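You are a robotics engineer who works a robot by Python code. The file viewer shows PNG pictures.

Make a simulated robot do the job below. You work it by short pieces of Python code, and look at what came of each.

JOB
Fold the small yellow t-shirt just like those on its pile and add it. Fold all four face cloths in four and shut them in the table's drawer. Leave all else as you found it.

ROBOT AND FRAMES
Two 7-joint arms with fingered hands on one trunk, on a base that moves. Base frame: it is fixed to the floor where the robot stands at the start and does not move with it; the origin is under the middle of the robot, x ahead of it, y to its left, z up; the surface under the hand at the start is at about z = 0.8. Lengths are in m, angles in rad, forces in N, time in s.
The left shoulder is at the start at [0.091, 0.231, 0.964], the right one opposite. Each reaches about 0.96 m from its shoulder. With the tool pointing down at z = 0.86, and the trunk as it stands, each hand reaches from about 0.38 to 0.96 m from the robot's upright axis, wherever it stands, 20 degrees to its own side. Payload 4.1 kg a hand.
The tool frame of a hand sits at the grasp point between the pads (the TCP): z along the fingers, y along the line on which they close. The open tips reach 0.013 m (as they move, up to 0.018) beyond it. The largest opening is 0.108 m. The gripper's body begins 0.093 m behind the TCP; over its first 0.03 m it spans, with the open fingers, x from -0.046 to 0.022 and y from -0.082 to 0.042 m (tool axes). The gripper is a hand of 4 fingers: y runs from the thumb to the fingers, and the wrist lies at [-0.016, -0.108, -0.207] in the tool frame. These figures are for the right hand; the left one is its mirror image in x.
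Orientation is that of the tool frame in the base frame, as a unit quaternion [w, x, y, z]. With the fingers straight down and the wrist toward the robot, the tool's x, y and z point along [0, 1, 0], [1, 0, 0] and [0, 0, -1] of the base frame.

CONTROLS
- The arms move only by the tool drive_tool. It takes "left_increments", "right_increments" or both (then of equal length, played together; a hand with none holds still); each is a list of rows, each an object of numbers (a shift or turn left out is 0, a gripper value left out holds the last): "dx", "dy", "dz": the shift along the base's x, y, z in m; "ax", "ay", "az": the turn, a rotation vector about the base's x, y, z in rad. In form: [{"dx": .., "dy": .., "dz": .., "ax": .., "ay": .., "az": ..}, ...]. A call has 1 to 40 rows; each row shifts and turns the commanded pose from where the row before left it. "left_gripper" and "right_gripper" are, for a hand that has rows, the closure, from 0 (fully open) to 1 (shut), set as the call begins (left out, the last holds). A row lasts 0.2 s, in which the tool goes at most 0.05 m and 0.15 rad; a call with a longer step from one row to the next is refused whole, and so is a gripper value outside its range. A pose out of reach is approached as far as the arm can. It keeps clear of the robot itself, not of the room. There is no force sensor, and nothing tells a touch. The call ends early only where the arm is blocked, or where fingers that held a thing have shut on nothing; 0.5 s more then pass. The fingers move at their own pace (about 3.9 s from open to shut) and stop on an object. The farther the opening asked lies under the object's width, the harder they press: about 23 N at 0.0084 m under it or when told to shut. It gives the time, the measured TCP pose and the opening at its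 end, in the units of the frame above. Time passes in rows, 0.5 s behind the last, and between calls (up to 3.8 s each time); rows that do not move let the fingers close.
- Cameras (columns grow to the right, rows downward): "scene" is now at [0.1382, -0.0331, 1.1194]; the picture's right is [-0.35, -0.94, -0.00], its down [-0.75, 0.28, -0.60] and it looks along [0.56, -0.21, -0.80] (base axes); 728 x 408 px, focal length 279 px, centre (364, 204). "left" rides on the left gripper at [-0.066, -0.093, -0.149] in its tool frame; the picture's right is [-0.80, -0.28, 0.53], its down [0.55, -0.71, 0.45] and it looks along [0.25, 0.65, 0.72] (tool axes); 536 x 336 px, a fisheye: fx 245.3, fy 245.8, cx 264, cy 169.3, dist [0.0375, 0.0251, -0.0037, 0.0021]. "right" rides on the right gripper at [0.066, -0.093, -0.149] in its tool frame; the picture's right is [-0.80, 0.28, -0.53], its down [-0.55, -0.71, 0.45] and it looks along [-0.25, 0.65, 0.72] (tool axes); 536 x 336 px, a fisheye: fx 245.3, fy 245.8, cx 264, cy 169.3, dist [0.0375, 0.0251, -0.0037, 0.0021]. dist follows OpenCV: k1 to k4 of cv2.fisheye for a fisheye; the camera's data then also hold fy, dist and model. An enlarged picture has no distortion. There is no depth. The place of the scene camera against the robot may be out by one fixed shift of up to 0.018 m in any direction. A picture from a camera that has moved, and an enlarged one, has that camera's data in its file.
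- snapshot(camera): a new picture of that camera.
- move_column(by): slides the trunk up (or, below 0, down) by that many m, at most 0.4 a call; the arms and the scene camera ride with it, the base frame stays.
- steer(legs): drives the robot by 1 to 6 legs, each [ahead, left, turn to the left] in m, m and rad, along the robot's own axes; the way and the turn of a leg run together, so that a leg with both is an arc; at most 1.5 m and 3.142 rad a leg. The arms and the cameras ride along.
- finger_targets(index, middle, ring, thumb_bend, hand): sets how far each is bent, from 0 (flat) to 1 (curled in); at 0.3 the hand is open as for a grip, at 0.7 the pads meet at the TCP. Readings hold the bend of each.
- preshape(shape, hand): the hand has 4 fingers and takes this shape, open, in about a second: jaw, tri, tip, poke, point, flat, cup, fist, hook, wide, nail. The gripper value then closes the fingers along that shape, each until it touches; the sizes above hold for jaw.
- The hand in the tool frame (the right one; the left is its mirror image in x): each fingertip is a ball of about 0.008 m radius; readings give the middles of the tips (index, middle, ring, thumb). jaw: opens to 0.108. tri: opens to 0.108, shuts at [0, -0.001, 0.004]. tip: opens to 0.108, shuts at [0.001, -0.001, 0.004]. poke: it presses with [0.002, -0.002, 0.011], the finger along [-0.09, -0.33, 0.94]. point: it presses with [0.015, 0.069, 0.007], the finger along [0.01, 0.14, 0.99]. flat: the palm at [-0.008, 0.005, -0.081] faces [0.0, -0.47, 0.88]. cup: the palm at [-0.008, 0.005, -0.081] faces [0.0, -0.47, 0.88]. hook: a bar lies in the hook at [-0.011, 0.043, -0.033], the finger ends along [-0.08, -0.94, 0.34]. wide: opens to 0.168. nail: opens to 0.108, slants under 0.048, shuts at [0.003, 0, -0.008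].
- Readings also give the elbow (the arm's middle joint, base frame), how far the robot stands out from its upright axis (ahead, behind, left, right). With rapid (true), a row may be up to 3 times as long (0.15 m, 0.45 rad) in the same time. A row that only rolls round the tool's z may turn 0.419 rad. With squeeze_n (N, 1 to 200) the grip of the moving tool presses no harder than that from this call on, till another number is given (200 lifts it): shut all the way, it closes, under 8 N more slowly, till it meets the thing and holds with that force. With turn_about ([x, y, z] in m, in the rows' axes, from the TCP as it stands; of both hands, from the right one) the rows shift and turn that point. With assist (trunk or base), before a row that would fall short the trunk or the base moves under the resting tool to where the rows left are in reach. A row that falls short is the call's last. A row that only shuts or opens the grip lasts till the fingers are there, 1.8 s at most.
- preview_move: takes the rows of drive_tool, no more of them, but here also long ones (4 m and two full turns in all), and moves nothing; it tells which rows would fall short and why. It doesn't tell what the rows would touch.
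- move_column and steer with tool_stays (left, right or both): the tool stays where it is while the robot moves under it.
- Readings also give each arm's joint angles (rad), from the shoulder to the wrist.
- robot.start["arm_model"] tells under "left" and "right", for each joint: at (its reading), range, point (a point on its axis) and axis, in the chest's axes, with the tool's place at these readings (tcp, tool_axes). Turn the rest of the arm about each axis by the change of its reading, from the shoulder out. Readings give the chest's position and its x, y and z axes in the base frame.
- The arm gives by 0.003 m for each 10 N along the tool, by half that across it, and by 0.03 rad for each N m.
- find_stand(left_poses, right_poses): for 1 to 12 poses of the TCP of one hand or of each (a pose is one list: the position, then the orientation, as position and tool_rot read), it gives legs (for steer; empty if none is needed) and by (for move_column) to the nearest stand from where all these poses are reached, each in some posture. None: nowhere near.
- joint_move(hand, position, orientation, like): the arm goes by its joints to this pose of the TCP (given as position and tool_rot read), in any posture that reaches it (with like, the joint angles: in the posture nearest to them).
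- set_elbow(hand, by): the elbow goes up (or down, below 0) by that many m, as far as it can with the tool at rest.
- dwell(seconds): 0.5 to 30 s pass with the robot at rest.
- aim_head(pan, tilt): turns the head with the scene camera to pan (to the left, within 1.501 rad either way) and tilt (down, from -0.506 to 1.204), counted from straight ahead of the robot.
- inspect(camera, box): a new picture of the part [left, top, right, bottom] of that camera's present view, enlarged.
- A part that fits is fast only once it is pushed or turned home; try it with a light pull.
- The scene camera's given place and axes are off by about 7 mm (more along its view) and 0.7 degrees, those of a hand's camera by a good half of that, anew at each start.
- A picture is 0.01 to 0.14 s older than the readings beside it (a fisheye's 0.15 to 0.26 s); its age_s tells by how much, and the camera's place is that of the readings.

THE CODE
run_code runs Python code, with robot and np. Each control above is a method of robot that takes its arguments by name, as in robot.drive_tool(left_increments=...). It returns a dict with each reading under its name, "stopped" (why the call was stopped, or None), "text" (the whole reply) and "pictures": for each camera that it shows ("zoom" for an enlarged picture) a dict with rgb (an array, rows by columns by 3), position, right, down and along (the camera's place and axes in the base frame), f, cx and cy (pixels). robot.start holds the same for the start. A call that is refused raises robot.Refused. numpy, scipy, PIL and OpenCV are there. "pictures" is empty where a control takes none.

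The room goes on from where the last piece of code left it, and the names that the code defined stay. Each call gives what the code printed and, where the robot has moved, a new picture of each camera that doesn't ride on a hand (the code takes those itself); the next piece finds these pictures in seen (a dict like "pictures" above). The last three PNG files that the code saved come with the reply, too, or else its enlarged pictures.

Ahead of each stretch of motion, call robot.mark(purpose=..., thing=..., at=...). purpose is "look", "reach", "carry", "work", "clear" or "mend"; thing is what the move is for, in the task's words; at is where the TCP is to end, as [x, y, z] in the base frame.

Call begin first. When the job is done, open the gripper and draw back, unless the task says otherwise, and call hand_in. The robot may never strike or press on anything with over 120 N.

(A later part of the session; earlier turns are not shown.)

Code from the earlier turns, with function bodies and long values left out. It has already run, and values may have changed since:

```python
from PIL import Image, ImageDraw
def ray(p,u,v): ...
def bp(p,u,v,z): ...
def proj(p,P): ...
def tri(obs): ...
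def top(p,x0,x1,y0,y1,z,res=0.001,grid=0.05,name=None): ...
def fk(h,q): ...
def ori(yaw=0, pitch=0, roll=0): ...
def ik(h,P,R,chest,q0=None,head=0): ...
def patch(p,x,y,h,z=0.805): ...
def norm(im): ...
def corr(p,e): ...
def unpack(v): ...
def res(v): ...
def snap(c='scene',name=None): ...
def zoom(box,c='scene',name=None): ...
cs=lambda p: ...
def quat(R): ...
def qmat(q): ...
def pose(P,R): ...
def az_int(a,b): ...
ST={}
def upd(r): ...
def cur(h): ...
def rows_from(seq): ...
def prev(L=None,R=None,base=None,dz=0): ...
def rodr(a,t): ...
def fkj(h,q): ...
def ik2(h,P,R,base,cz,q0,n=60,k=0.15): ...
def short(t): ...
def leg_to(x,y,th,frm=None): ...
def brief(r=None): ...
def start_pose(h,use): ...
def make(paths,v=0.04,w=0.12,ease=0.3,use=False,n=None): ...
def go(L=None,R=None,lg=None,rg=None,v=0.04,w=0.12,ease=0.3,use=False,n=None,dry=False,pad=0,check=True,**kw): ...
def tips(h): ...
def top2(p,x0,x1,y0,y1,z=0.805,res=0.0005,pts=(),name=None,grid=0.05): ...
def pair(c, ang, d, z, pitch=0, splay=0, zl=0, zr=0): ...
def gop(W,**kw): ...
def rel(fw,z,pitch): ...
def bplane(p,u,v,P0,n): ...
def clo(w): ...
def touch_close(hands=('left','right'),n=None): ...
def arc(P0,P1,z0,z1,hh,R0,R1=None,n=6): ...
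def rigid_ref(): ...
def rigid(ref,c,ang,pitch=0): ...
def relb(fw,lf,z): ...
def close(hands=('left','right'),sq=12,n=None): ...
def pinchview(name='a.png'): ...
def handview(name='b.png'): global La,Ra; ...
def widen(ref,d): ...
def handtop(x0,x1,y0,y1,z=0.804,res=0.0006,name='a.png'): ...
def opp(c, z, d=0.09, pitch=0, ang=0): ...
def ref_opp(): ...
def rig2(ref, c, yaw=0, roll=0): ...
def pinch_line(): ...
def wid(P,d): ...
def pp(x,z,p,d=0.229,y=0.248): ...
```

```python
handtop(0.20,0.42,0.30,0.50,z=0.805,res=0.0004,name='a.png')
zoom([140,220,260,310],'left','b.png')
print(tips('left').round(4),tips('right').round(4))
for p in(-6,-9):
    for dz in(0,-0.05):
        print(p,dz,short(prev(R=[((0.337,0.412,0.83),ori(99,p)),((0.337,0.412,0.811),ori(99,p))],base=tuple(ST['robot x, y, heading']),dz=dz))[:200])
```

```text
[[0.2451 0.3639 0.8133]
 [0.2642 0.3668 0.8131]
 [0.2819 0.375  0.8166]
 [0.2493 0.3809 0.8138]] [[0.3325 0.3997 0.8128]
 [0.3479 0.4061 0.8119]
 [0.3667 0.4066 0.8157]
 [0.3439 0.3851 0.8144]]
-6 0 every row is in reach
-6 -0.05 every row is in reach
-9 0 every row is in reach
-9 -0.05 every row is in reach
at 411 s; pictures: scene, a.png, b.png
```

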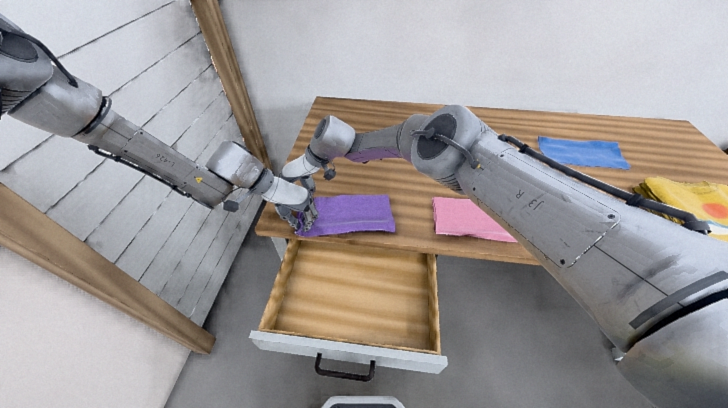

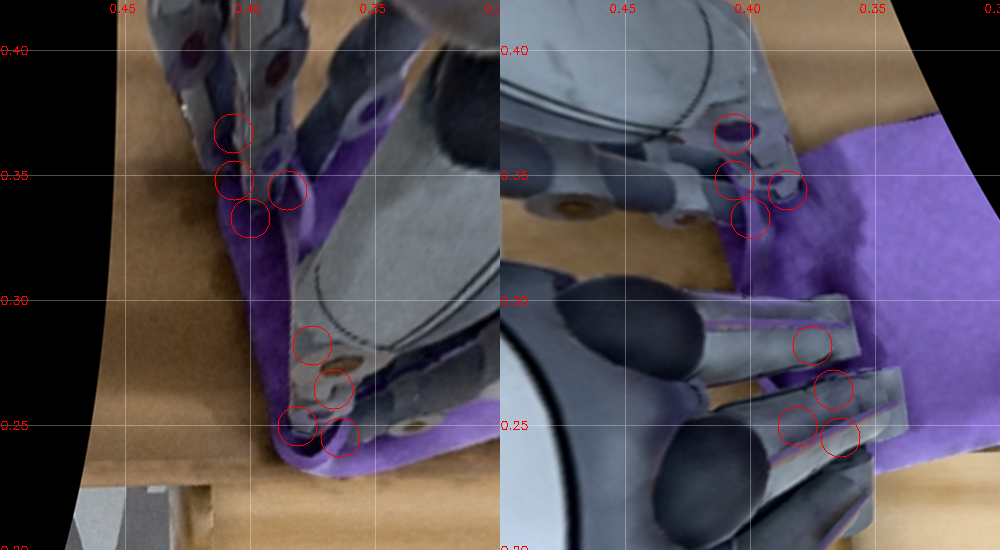

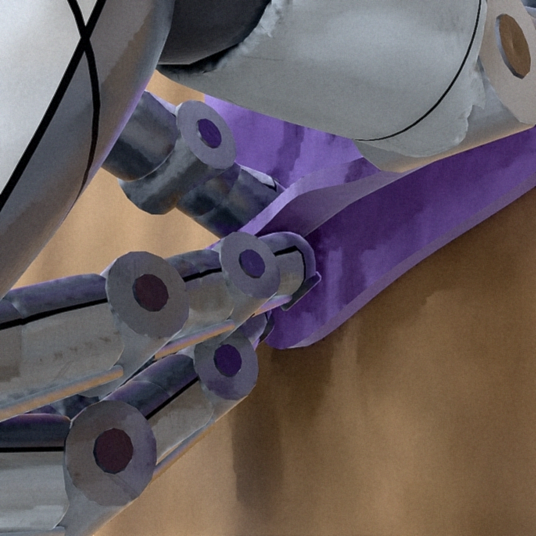

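```python
robot.mark(purpose='mend',thing='purple face cloth',at=[0.336,0.403,0.811])
go(R=[((0.339,0.403,0.823),ori(99,-1)),((0.337,0.405,0.83),ori(99,-5))],rg=clo(0.036),n=6,ease=0)
handview('c.png');zoom([140,220,260,310],'left','a.png')
go(R=[((0.336,0.404,0.8105),ori(100,-6))],v=0.012)
print(tips('right').round(4));brief();handview()
z1=zoom([140,220,260,310],'left');z2=zoom([190,160,330,280],'right');Image.fromarray(np.hstack([z1['rgb'],z2['rgb']])).save('b.png')
```

```text
[[0.3224 0.4273 0.8086]
 [0.3415 0.432  0.8088]
 [0.3578 0.4359 0.8126]
 [0.3424 0.3792 0.8144]]
t 413.8 stopped None base [-0.2987, 0.1276, 0.145] chest z 1.2355
  left [0.2516 0.3775 0.8167] ypr [-80.2   0.4  -0.2] w 0.0018 bend [0.68, 0.68, 0.7, 0.7] q [1.6, 0.85, -2.46, 1.69, 0.51, 0.36, 0.71]
  right [0.3359 0.4053 0.8153] ypr [100.3  -5.9   0.2] w 0.0381 bend [0.57, 0.57, 0.57, 0.55] q [1.45, -0.04, -2.23, 0.43, -0.14, 0.83, 1.75]
at 414 s; pictures: scene, c.png, a.png, b.png
```

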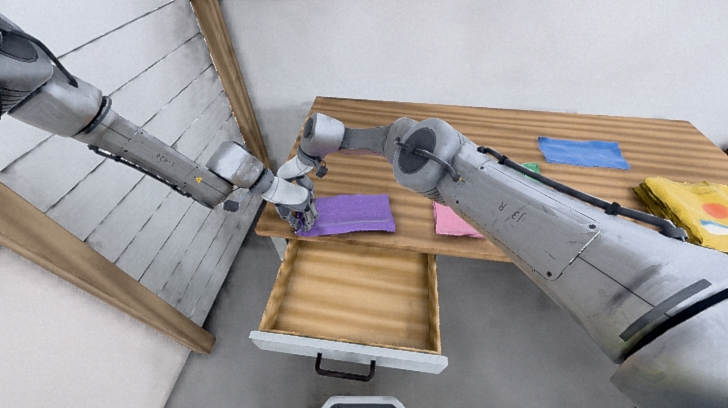

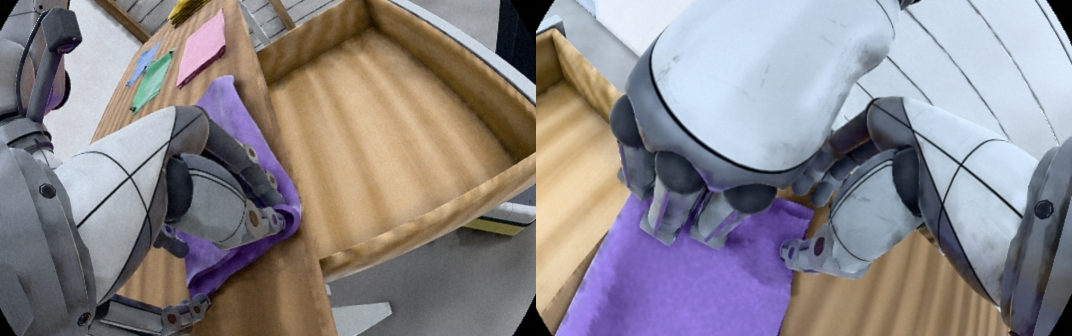

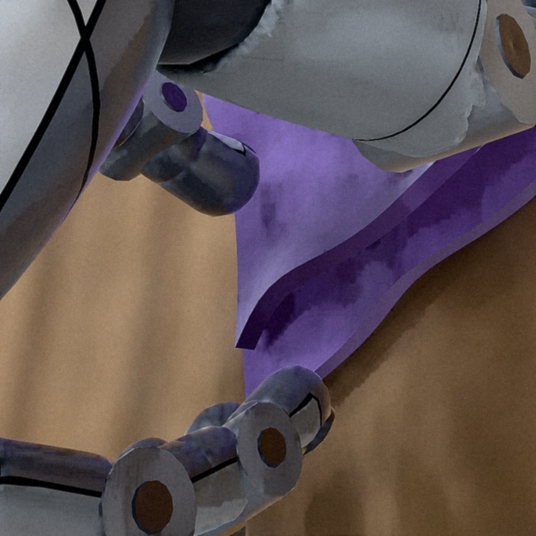

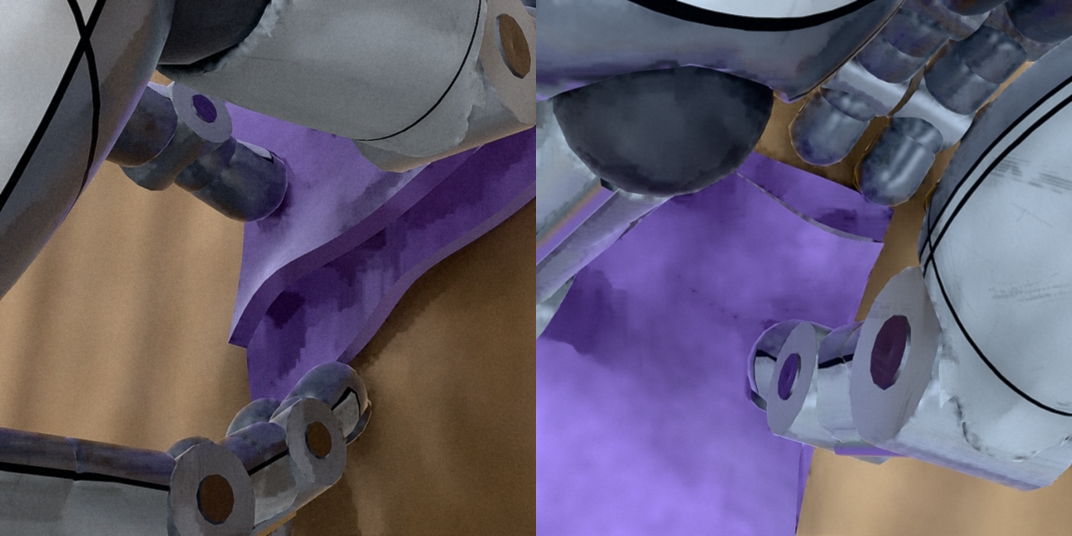

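```python
W=[((0.336,0.402,0.8105),ori(100,-8)),((0.3365,0.399,0.8105),ori(100,-12))]
go(R=W,n=5,ease=0,dry=True)
go(R=W,n=5,ease=0,rg=1,pad=3,use=True,squeeze_n=13)
print(tips('right').round(4));brief();handview('c.png')
z1=zoom([140,220,260,310],'left');z2=zoom([190,160,330,280],'right');Image.fromarray(np.hstack([z1['rgb'],z2['rgb']])).save('b.png')
```

```text
5 rows: every row is in reach
[[0.3277 0.4116 0.8086]
 [0.3455 0.4147 0.8081]
 [0.3616 0.4166 0.8116]
 [0.3386 0.3928 0.815 ]]
t 415.9 stopped None base [-0.2987, 0.1276, 0.145] chest z 1.2353
  left [0.2516 0.3775 0.8167] ypr [-80.2   0.4  -0.2] w 0.0018 bend [0.68, 0.68, 0.7, 0.7] q [1.6, 0.85, -2.46, 1.7, 0.51, 0.36, 0.71]
  right [0.3373 0.4016 0.814 ] ypr [100.3 -11.8   0. ] w 0.015 bend [0.69, 0.66, 0.69, 0.65] q [1.43, -0.14, -2.36, 0.24, -0.14, 0.96, 1.82]
at 416 s; pictures: scene, c.png, b.png
```

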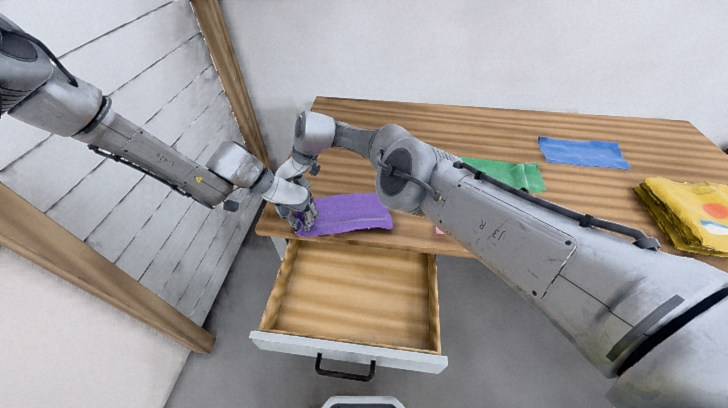

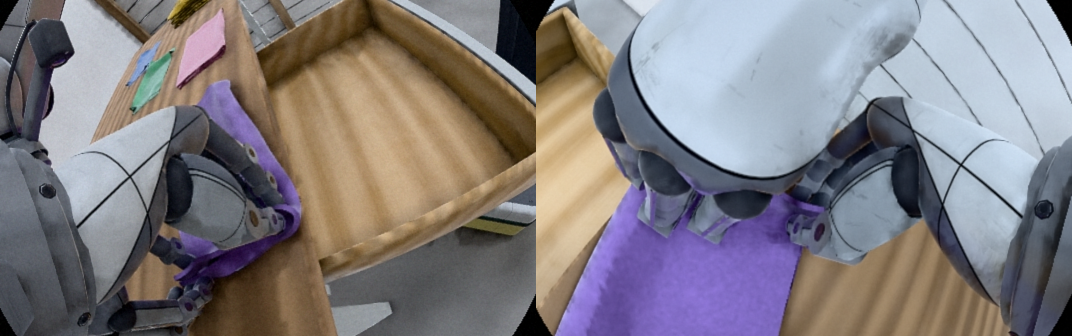

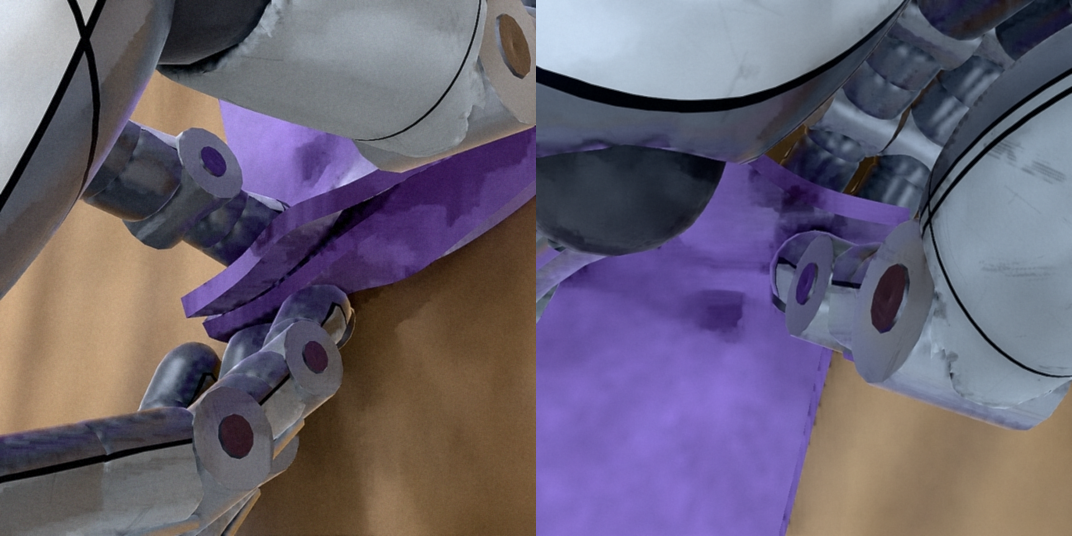

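```python
zs=zoom([290,175,410,245],'scene');top2(zs,0.20,0.44,0.08,0.42,z=0.807,res=0.0004,name='a.png')
```

```text
at 416 s; pictures: a.png
```

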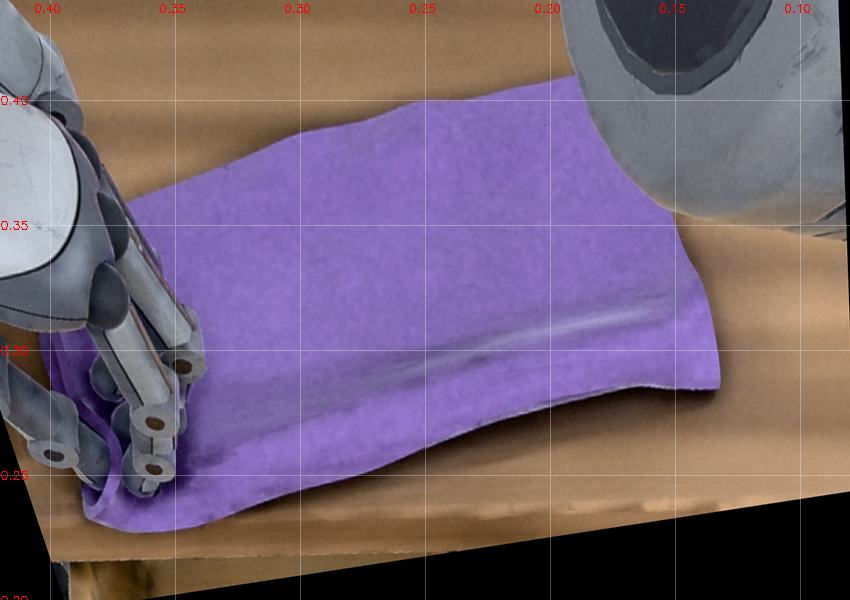

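```python
robot.mark(purpose='work',thing='purple face cloth',at=[0.30,0.155,0.826])
pl,Rl=cur('left');pr,Rr=cur('right')
AL=arc(pl[:2],(0.296,0.172),pl[2],0.845,0.07,Rl,ori(-79,-12),n=6)
AR=arc(pr[:2],(0.384,0.195),pr[2],0.845,0.07,Rr,ori(101,12),n=6)
go(L=AL,R=AR,v=0.025,dry=True)
go(L=AL[:2],R=AR[:2],v=0.02,rg=1,lg=1)
brief();handview();zoom([275,150,410,245],'scene','a.png')
```

```text
13 rows: every row is in reach
t 417.7 stopped None base [-0.2987, 0.1276, 0.145] chest z 1.2353
  left [0.264  0.323  0.8825] ypr [-79.7  -3.9  -0.1] w 0.0009 bend [0.67, 0.68, 0.7, 0.7] q [1.82, 0.76, -2.52, 1.8, 0.53, 0.29, 0.88]
  right [0.3487 0.3409 0.8812] ypr [ 1.003e+02 -4.000e+00  1.000e-01] w 0.0081 bend [0.67, 0.67, 0.71, 0.68] q [1.57, 0.28, -2.05, 0.9, -0.34, 0.7, 1.82]
at 418 s; pictures: scene, b.png, a.png
```

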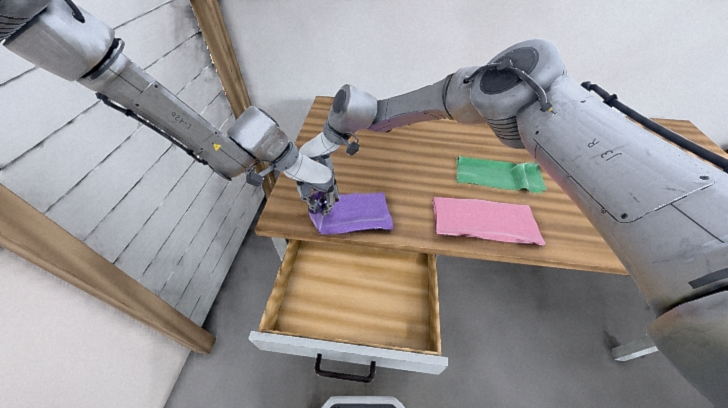

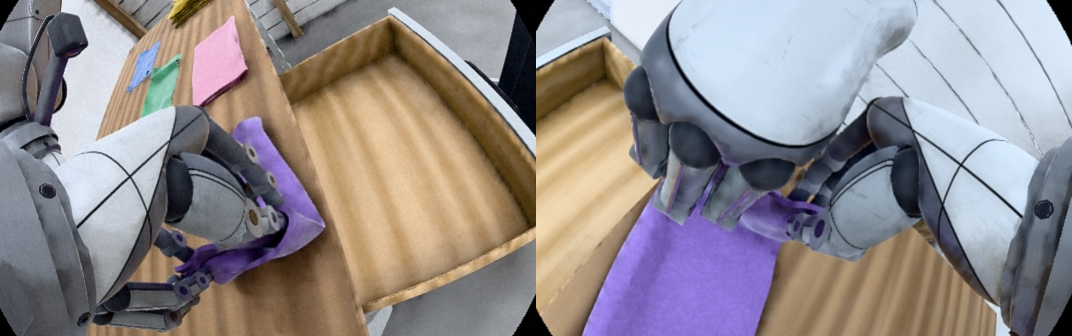

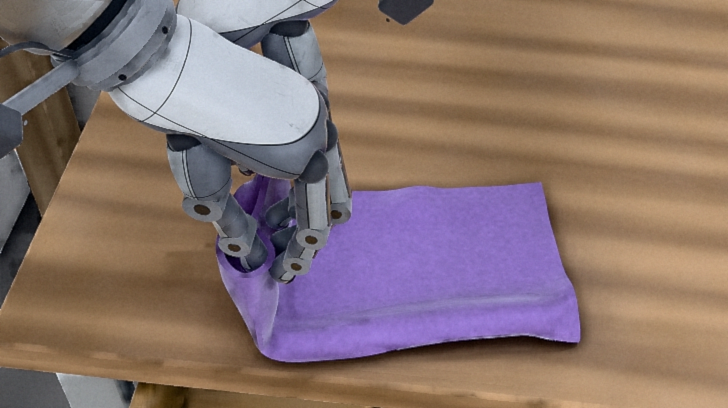

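```python
zs=zoom([275,150,410,245],'scene');print(bp(zs,542,182,0.807).round(4),bp(zs,579,342,0.806).round(4))
go(L=AL[2:],R=AR[2:],v=0.025)
brief();handview();zs=zoom([300,150,435,245],'scene','a.png');handtop(0.22,0.46,0.08,0.34,z=0.807,res=0.0005,name='c.png')
```

```text
[0.4164 0.1686 0.807 ] [0.2857 0.1321 0.806 ]
t 420.8 stopped None base [-0.2987, 0.1276, 0.145] chest z 1.2353
  left [0.2957 0.1708 0.8442] ypr [-78.8 -12.4  -0.1] w 0.0009 bend [0.67, 0.68, 0.7, 0.7] q [1.88, 0.28, -2.54, 1.58, 0.67, 0.24, 1.15]
  right [0.3843 0.1947 0.8449] ypr [100.8  11.9  -0.2] w 0.0075 bend [0.66, 0.66, 0.71, 0.68] q [1.27, 0.61, -1.78, 1.01, -0.28, 0.78, 1.38]
at 421 s; pictures: scene, b.png, a.png, c.png
```

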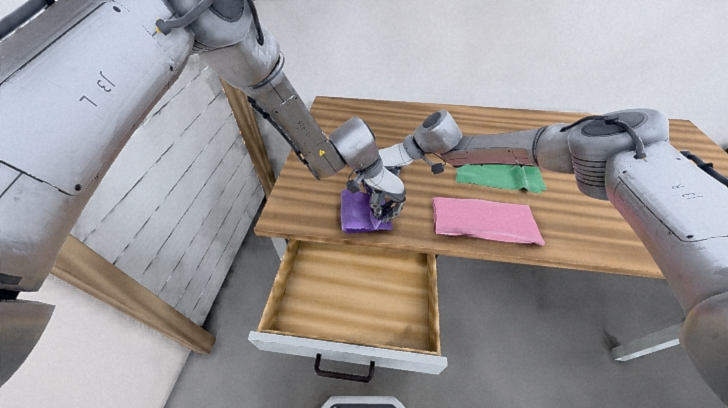

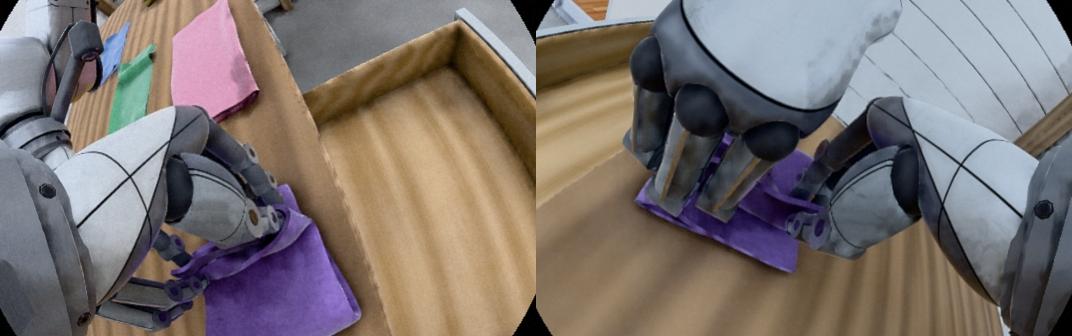

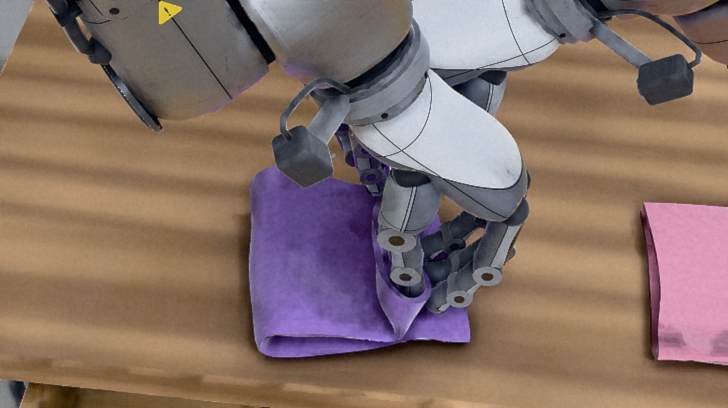

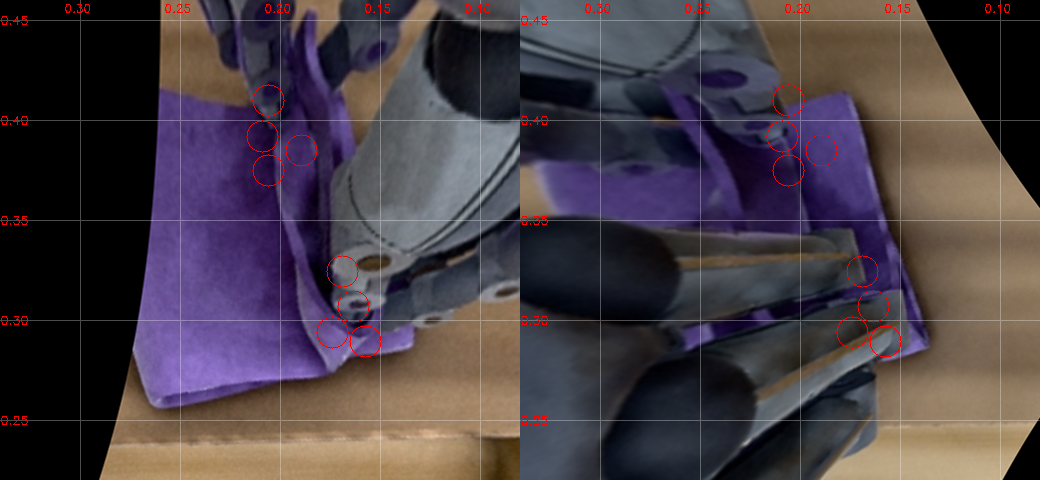

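```python
ua=np.array([0.26,-0.966,0])
pL=np.array([0.303,0.151,0.829]);pR=np.array([0.389,0.178,0.829])
go(L=[(pL,ori(-76,-15))],R=[(pR,ori(104,15))],v=0.015)
handview('c.png')
robot.mark(purpose='clear',thing='purple face cloth',at=[0.31,0.12,0.87])
go(L=[(pL+ua*0.016,ori(-76,-15))],R=[(pR+ua*0.016,ori(104,15))],lg=clo(0.034),rg=clo(0.034),n=5,ease=0,use=True)
go(L=[(pL+ua*0.034+[0,0,0.004],ori(-76,-12)),(pL+ua*0.04+[0,0,0.03],ori(-76,-6)),(pL+ua*0.01+[0,0,0.055],ori(-76,0))],R=[(pR+ua*0.034+[0,0,0.004],ori(104,12)),(pR+ua*0.04+[0,0,0.03],ori(104,6)),(pR+ua*0.01+[0,0,0.055],ori(104,0))],v=0.018,use=True)
brief();handview();zs=zoom([315,165,425,245],'scene','a.png')
```

```text
t 425.8 stopped None base [-0.2987, 0.1276, 0.145] chest z 1.2355
  left [0.3062 0.142  0.8848] ypr [-76.    0.1  -0. ] w 0.0333 bend [0.57, 0.57, 0.58, 0.58] q [1.75, 0.48, -2.27, 1.6, 0.38, 0.17, 1.3]
  right [0.3916 0.1688 0.8837] ypr [ 1.04e+02 -0.00e+00 -1.00e-01] w 0.0351 bend [0.57, 0.58, 0.57, 0.57] q [1.44, 0.64, -1.92, 1.05, -0.41, 0.83, 1.54]
at 426 s; pictures: scene, c.png, b.png, a.png
```

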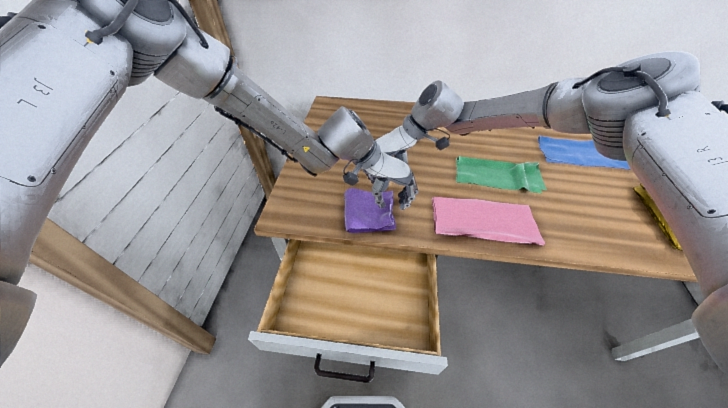

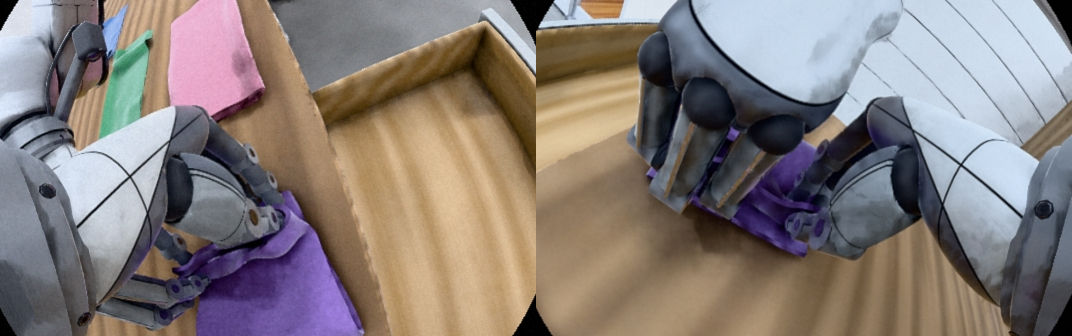

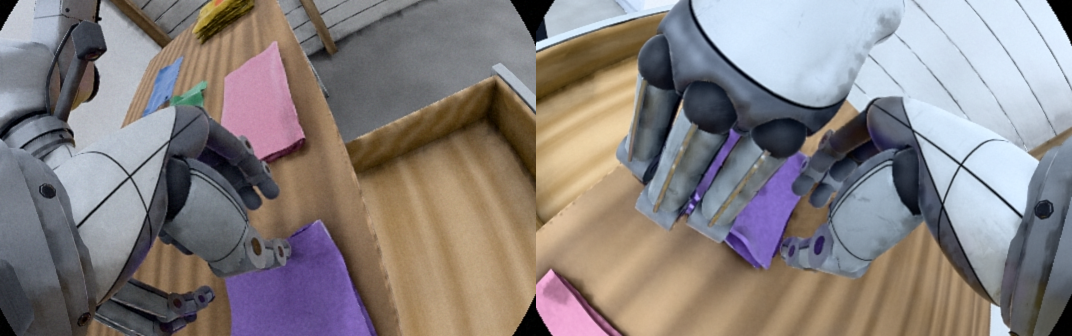

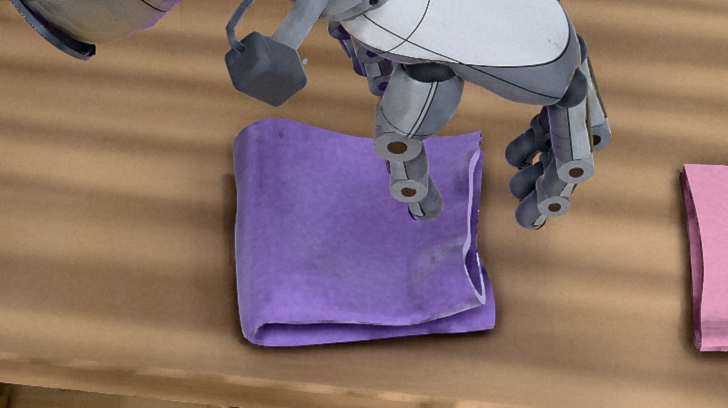

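```python
top2(zs,0.24,0.46,0.10,0.32,z=0.815,res=0.0004,name='a.png')
zd=zoom([235,225,465,385],'scene','b.png')
top2(zd,-0.05,0.30,-0.03,0.45,z=0.682,res=0.0006,name='c.png')
z5=zoom([160,170,270,280],'right')
for u,v in[(233,145),(240,325),(258,346),(495,327),(481,133),(484,304)]: print(bp(zs,u,v,0.812).round(4))
```

```text
[0.3901 0.2815 0.812 ]
[0.2659 0.2535 0.812 ]
[0.2543 0.2418 0.812 ]
[0.2845 0.1226 0.812 ]
[0.4212 0.1409 0.812 ]
[0.2984 0.1294 0.812 ]
at 426 s; pictures: a.png, b.png, c.png
```

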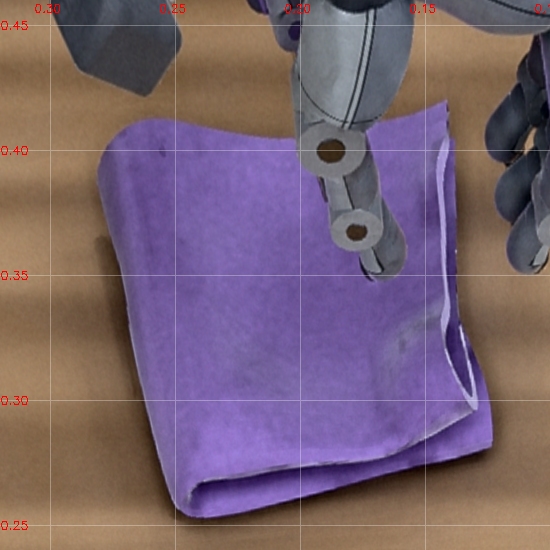

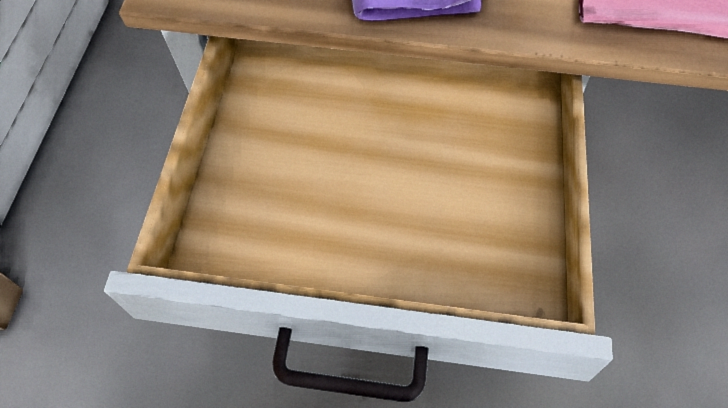

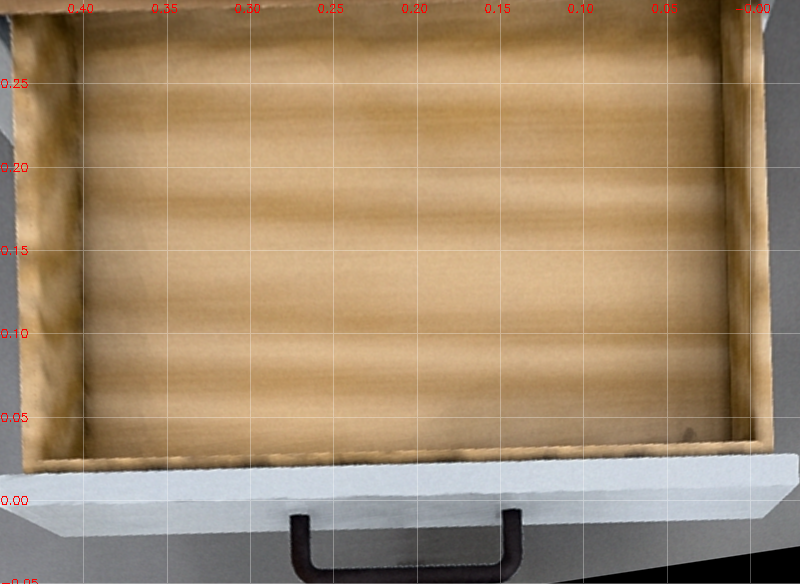

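```python
robot.mark(purpose='reach',thing='purple face cloth',at=[0.283,0.24,0.815])
go(L=[((0.29,0.21,0.878),ori(-77,8)),((0.283,0.241,0.852),ori(-78,14))],R=[((0.378,0.23,0.878),ori(103,-6)),((0.371,0.259,0.852),ori(102,-11))],lg=clo(0.042),rg=clo(0.042),v=0.025)
brief();handview();handtop(0.22,0.46,0.10,0.36,z=0.815,res=0.0005,name='a.png')
```

```text
t 428.1 stopped None base [-0.2987, 0.1276, 0.145] chest z 1.2355
  left [0.2818 0.241  0.8519] ypr [-78.1  13.9   0.1] w 0.0405 bend [0.54, 0.54, 0.55, 0.55] q [1.39, 0.81, -2.04, 1.65, 0.24, 0.28, 0.99]
  right [0.3709 0.2593 0.852 ] ypr [102.2 -11.    0.3] w 0.0423 bend [0.54, 0.55, 0.54, 0.54] q [1.54, 0.36, -2.07, 0.9, -0.47, 0.77, 1.8]
at 428 s; pictures: scene, b.png, a.png
```

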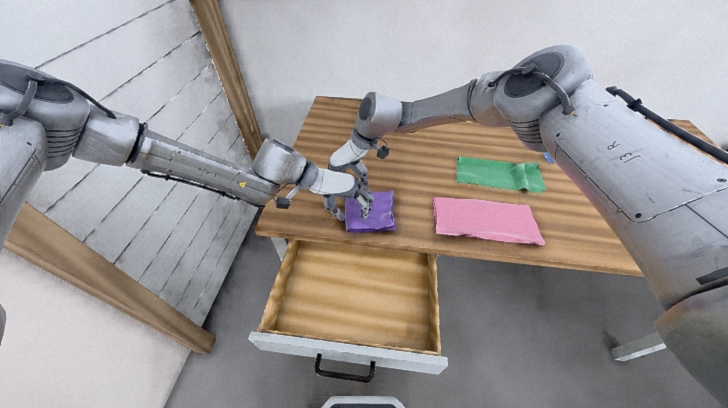

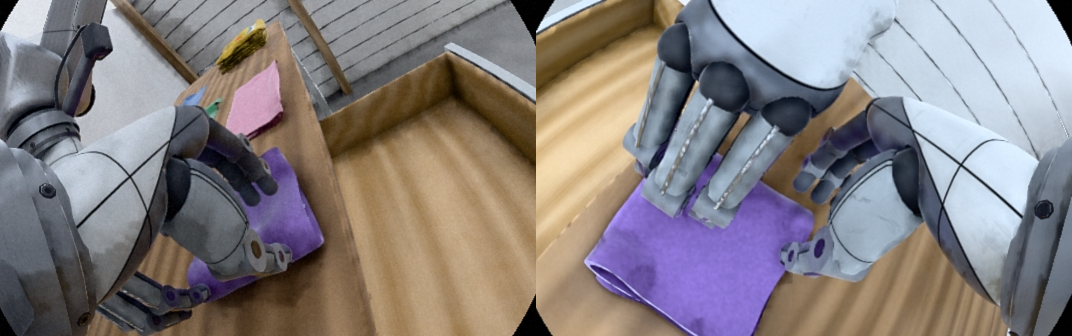

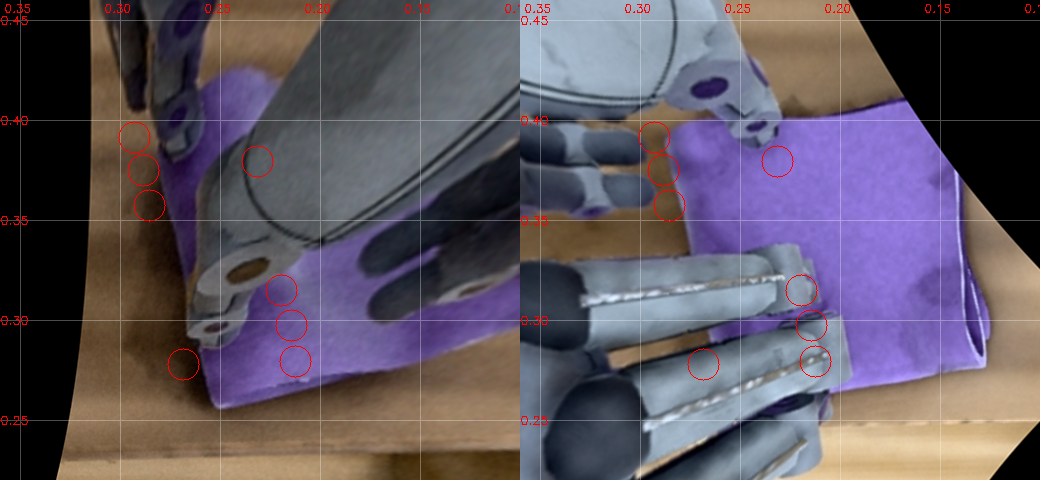

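```python
go(L=[((0.282,0.244,0.815),ori(-78,14))],R=[((0.370,0.262,0.815),ori(102,-11))],v=0.014)
print(tips('left').round(4),tips('right').round(4))
go(L=[((0.2825,0.241,0.8135),ori(-78,19))],R=[((0.3705,0.259,0.8135),ori(102,-17))],n=5,ease=0,lg=1,rg=1,pad=4,use=True,squeeze_n=14)
print(tips('left').round(4),tips('right').round(4));brief();handview('c.png')
z1=zoom([140,170,340,320],'left');z2=zoom([130,150,330,300],'right');Image.fromarray(np.hstack([z1['rgb'],z2['rgb']])).save('b.png');zs=zoom([315,165,425,245],'scene','a.png')
```

```text
[[0.2796 0.2133 0.8232]
 [0.2981 0.2173 0.8227]
 [0.3153 0.2223 0.8269]
 [0.2794 0.27   0.8106]] [[0.3564 0.2873 0.8085]
 [0.3736 0.2916 0.8087]
 [0.39   0.2956 0.8112]
 [0.3776 0.234  0.8212]]
[[0.2774 0.2284 0.8182]
 [0.2952 0.2291 0.8193]
 [0.3125 0.2377 0.8217]
 [0.28   0.2547 0.8107]] [[0.3608 0.2599 0.8113]
 [0.378  0.2652 0.8087]
 [0.3957 0.2666 0.816 ]
 [0.3764 0.2358 0.8195]]
t 431.7 stopped None base [-0.2987, 0.1276, 0.145] chest z 1.2355
  left [0.2834 0.2409 0.8192] ypr [-78.4  19.5   0.3] w 0.0102 bend [0.67, 0.66, 0.68, 0.64] q [1.23, 0.79, -1.92, 1.56, 0.25, 0.35, 0.88]
  right [0.369  0.2611 0.8158] ypr [ 1.019e+02 -1.720e+01  1.000e-01] w 0.0036 bend [0.69, 0.7, 0.72, 0.58] q [1.51, 0.26, -2.15, 0.78, -0.49, 0.8, 1.85]
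at 432 s; pictures: scene, c.png, b.png, a.png
```

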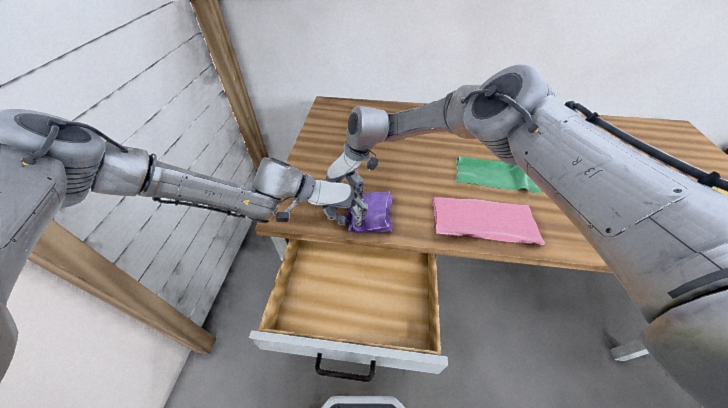

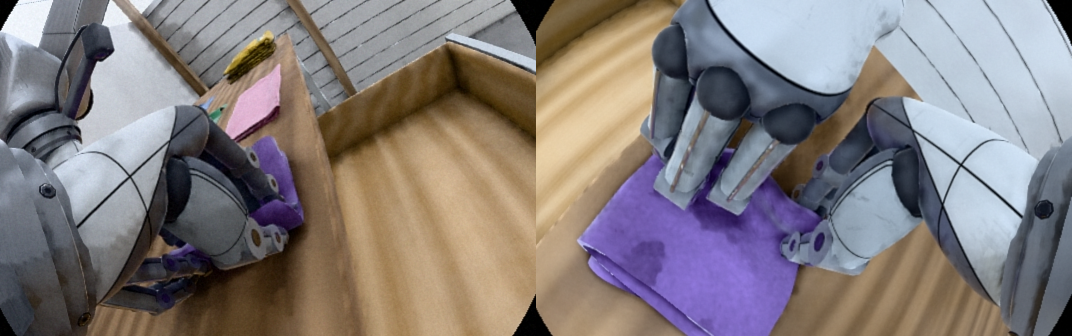

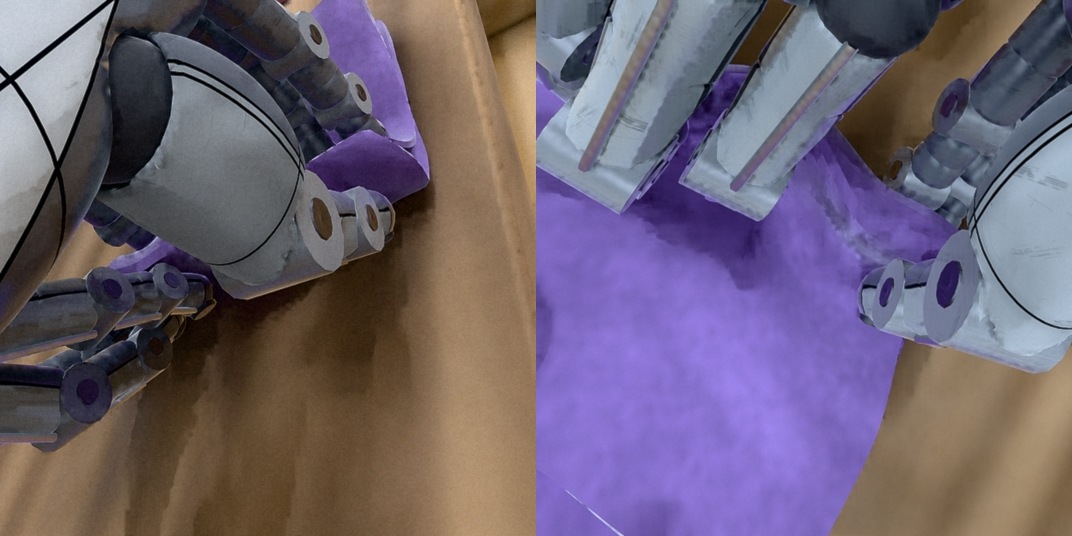

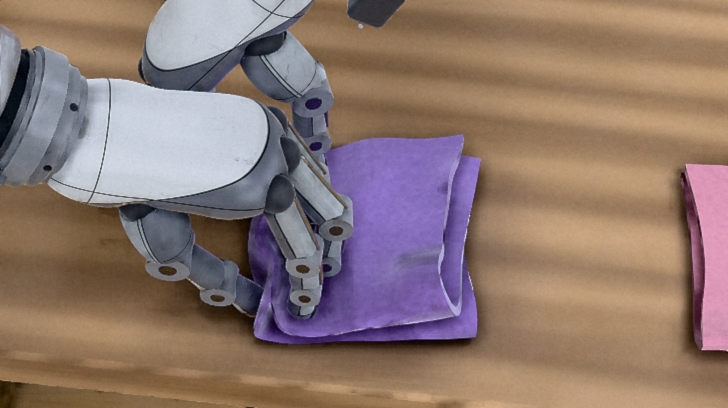

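```python
robot.mark(purpose='carry',thing='purple face cloth',at=[0.075,0.175,0.705])
ref=ref_opp();d=ref['R'][0]-ref['L'][0];a0=np.degrees(np.arctan2(d[1],d[0]));print(ref['c'],a0,np.linalg.norm(d))
yw=1.6-a0
W1=[rig2(ref,(0.326,0.252,0.87),0,3),rig2(ref,(0.315,0.245,0.94),yw*0.2,8),rig2(ref,(0.22,0.15,0.95),yw*0.7,8),rig2(ref,(0.122,0.05,0.925),yw,6)]
W2=[rig2(ref,(0.12,0.045,0.87),yw,4),rig2(ref,(0.12,0.06,0.81),yw,2),rig2(ref,(0.12,0.105,0.758),yw,0),rig2(ref,(0.12,0.15,0.72),yw,0),rig2(ref,(0.12,0.172,0.705),yw,0)]
gop(W1+W2,dry=True)
```

```text
[0.3262 0.251  0.8175] 13.277821849704157 0.08801681657501595
20 rows: every row is in reach
at 432 s; pictures: scene
```

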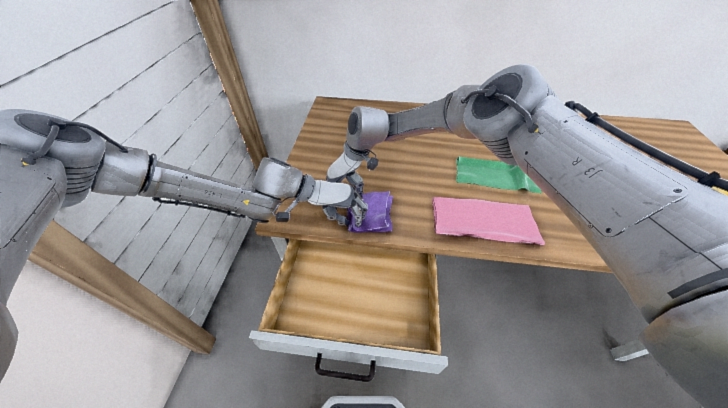

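```python
gop(W1,v=0.035,lg=1,rg=1)
brief();handview();zs=zoom([340,130,500,330],'scene','a.png')
```

```text
t 435.5 stopped None base [-0.2987, 0.1276, 0.145] chest z 1.2359
  left [0.078  0.0482 0.9214] ypr [-89.7  13.    0.1] w 0.0057 bend [0.68, 0.68, 0.68, 0.66] q [1.5, 0.57, -1.96, 2.19, 0.12, -0.29, 1.2]
  right [0.1661 0.0482 0.9208] ypr [ 90.2 -10.8   0. ] w 0.0 bend [0.7, 0.71, 0.72, 0.62] q [1.92, 0.95, -2.5, 2.09, -0.8, 0.11, 2.24]
at 437 s; pictures: scene, b.png, a.png
```

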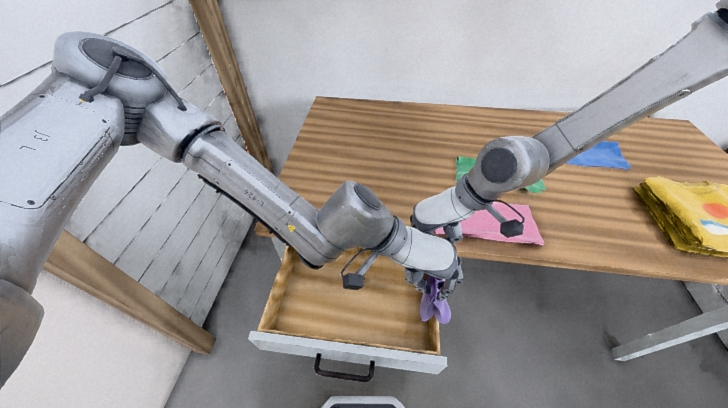

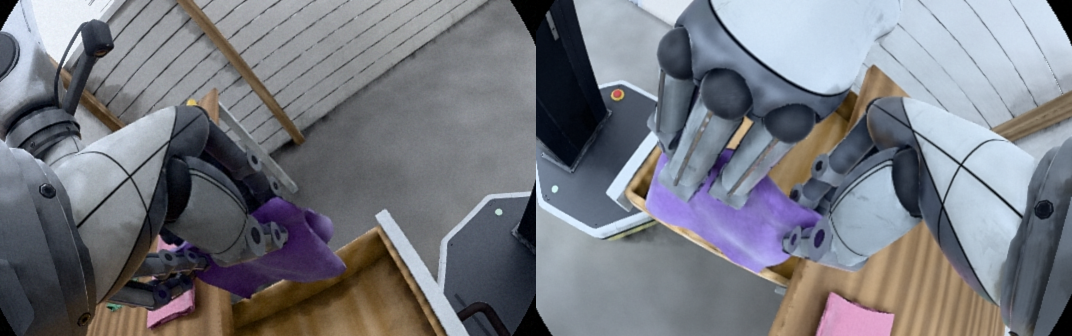

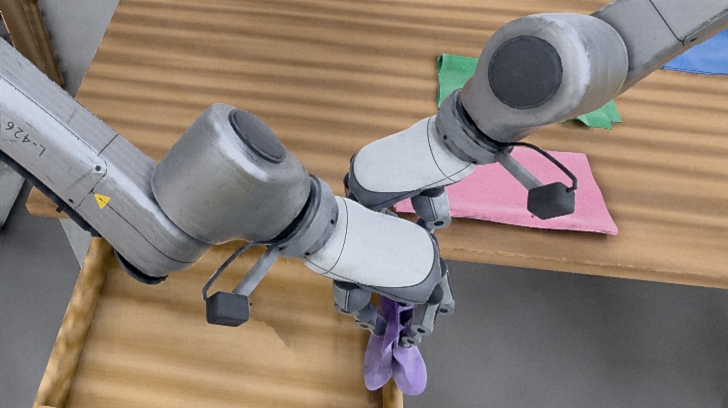

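```python
zs=zoom([400,270,480,335],'scene','a.png')
z1=zoom([190,180,370,310],'left');z2=zoom([90,140,300,290],'right');Image.fromarray(np.hstack([z1['rgb'],z2['rgb']])).save('b.png')
```

```text
at 437 s; pictures: a.png, b.png
```

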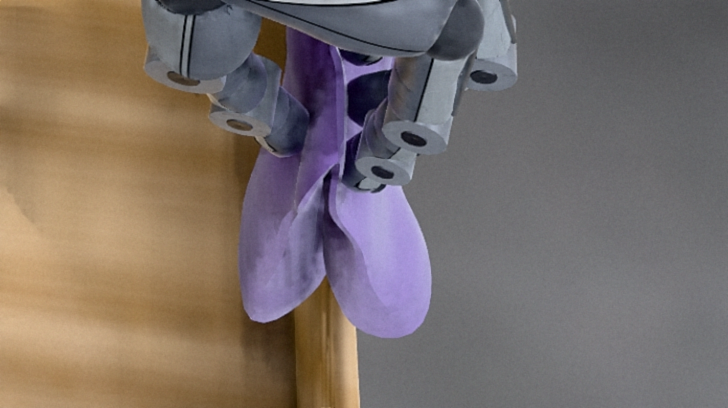

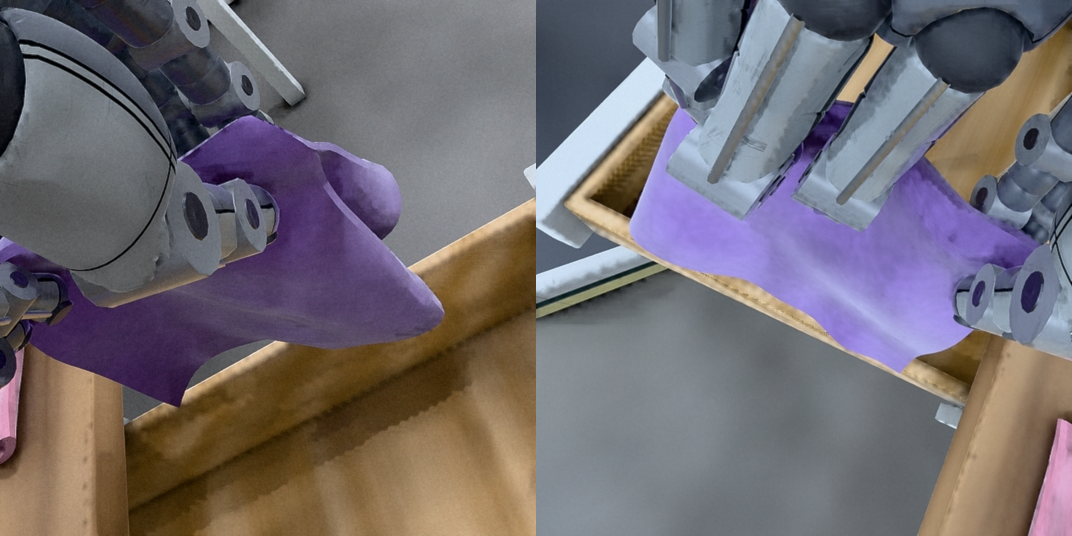

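```python
W2=[rig2(ref,(0.122,-0.025,0.895),yw,5),rig2(ref,(0.122,-0.025,0.855),yw,4),rig2(ref,(0.122,0.015,0.84),yw,3),rig2(ref,(0.122,0.06,0.82),yw,2),rig2(ref,(0.122,0.10,0.778),yw,2)]
W3=[rig2(ref,(0.122,0.132,0.738),yw,3),rig2(ref,(0.122,0.158,0.707),yw,4)]
gop(W2+W3,dry=True)
gop(W2,v=0.028)
handview('c.png');zoom([360,250,470,350],'scene','a.png');brief()
```

```text
11 rows: every row is in reach
t 439.9 stopped None base [-0.2987, 0.1276, 0.145] chest z 1.2352
  left [0.0776 0.0994 0.7788] ypr [-90.2  17.7   0.6] w 0.0057 bend [0.67, 0.68, 0.69, 0.66] q [1.06, 0.63, -1.93, 1.93, -0.09, -0.1, 0.97]
  right [0.1663 0.1024 0.7766] ypr [ 90.2 -15.6   0.3] w 0.0 bend [0.7, 0.71, 0.72, 0.62] q [1.71, 0.53, -2.54, 1.8, -0.88, -0.06, 2.48]
at 440 s; pictures: scene, c.png, a.png
```

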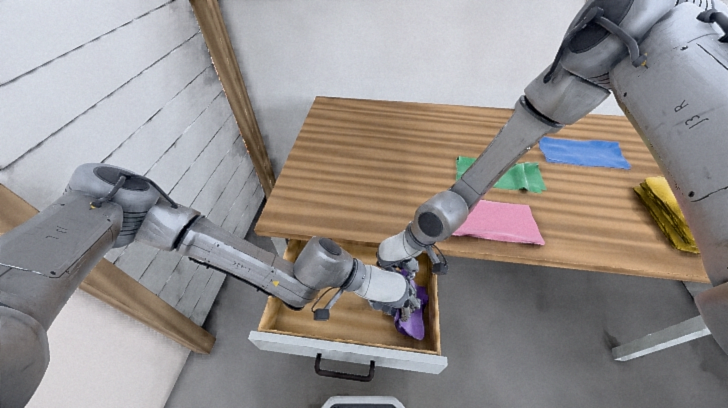

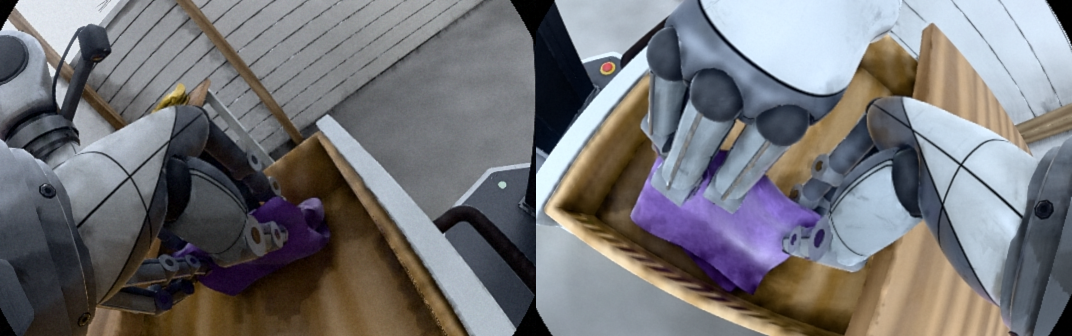

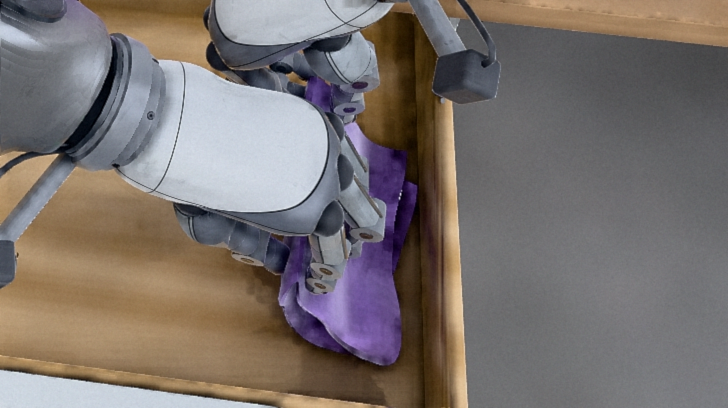

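```python
gop([rig2(ref,(0.122,0.136,0.738),yw,3),rig2(ref,(0.122,0.163,0.707),yw,4)],v=0.02)
handview('c.png');zoom([345,255,455,355],'scene','a.png');brief();print(tips('left').round(4),tips('right').round(4))
```

```text
t 441.8 stopped None base [-0.2987, 0.1276, 0.145] chest z 1.2354
  left [0.0782 0.1606 0.7115] ypr [-90.3  15.7   0.2] w 0.0045 bend [0.67, 0.68, 0.7, 0.66] q [0.95, 0.69, -1.93, 1.79, -0.12, 0.04, 0.87]
  right [0.1659 0.164  0.7073] ypr [ 90.2 -13.2  -0.2] w 0.0 bend [0.7, 0.7, 0.72, 0.62] q [1.55, 0.37, -2.48, 1.59, -0.82, -0.07, 2.45]
[[0.0677 0.1509 0.7088]
 [0.0877 0.1498 0.7104]
 [0.1062 0.1533 0.7127]
 [0.0786 0.1744 0.7053]] [[0.1558 0.1646 0.7033]
 [0.1754 0.1657 0.7007]
 [0.1932 0.164  0.7076]
 [0.167  0.1437 0.7078]]
at 442 s; pictures: scene, c.png, a.png
```

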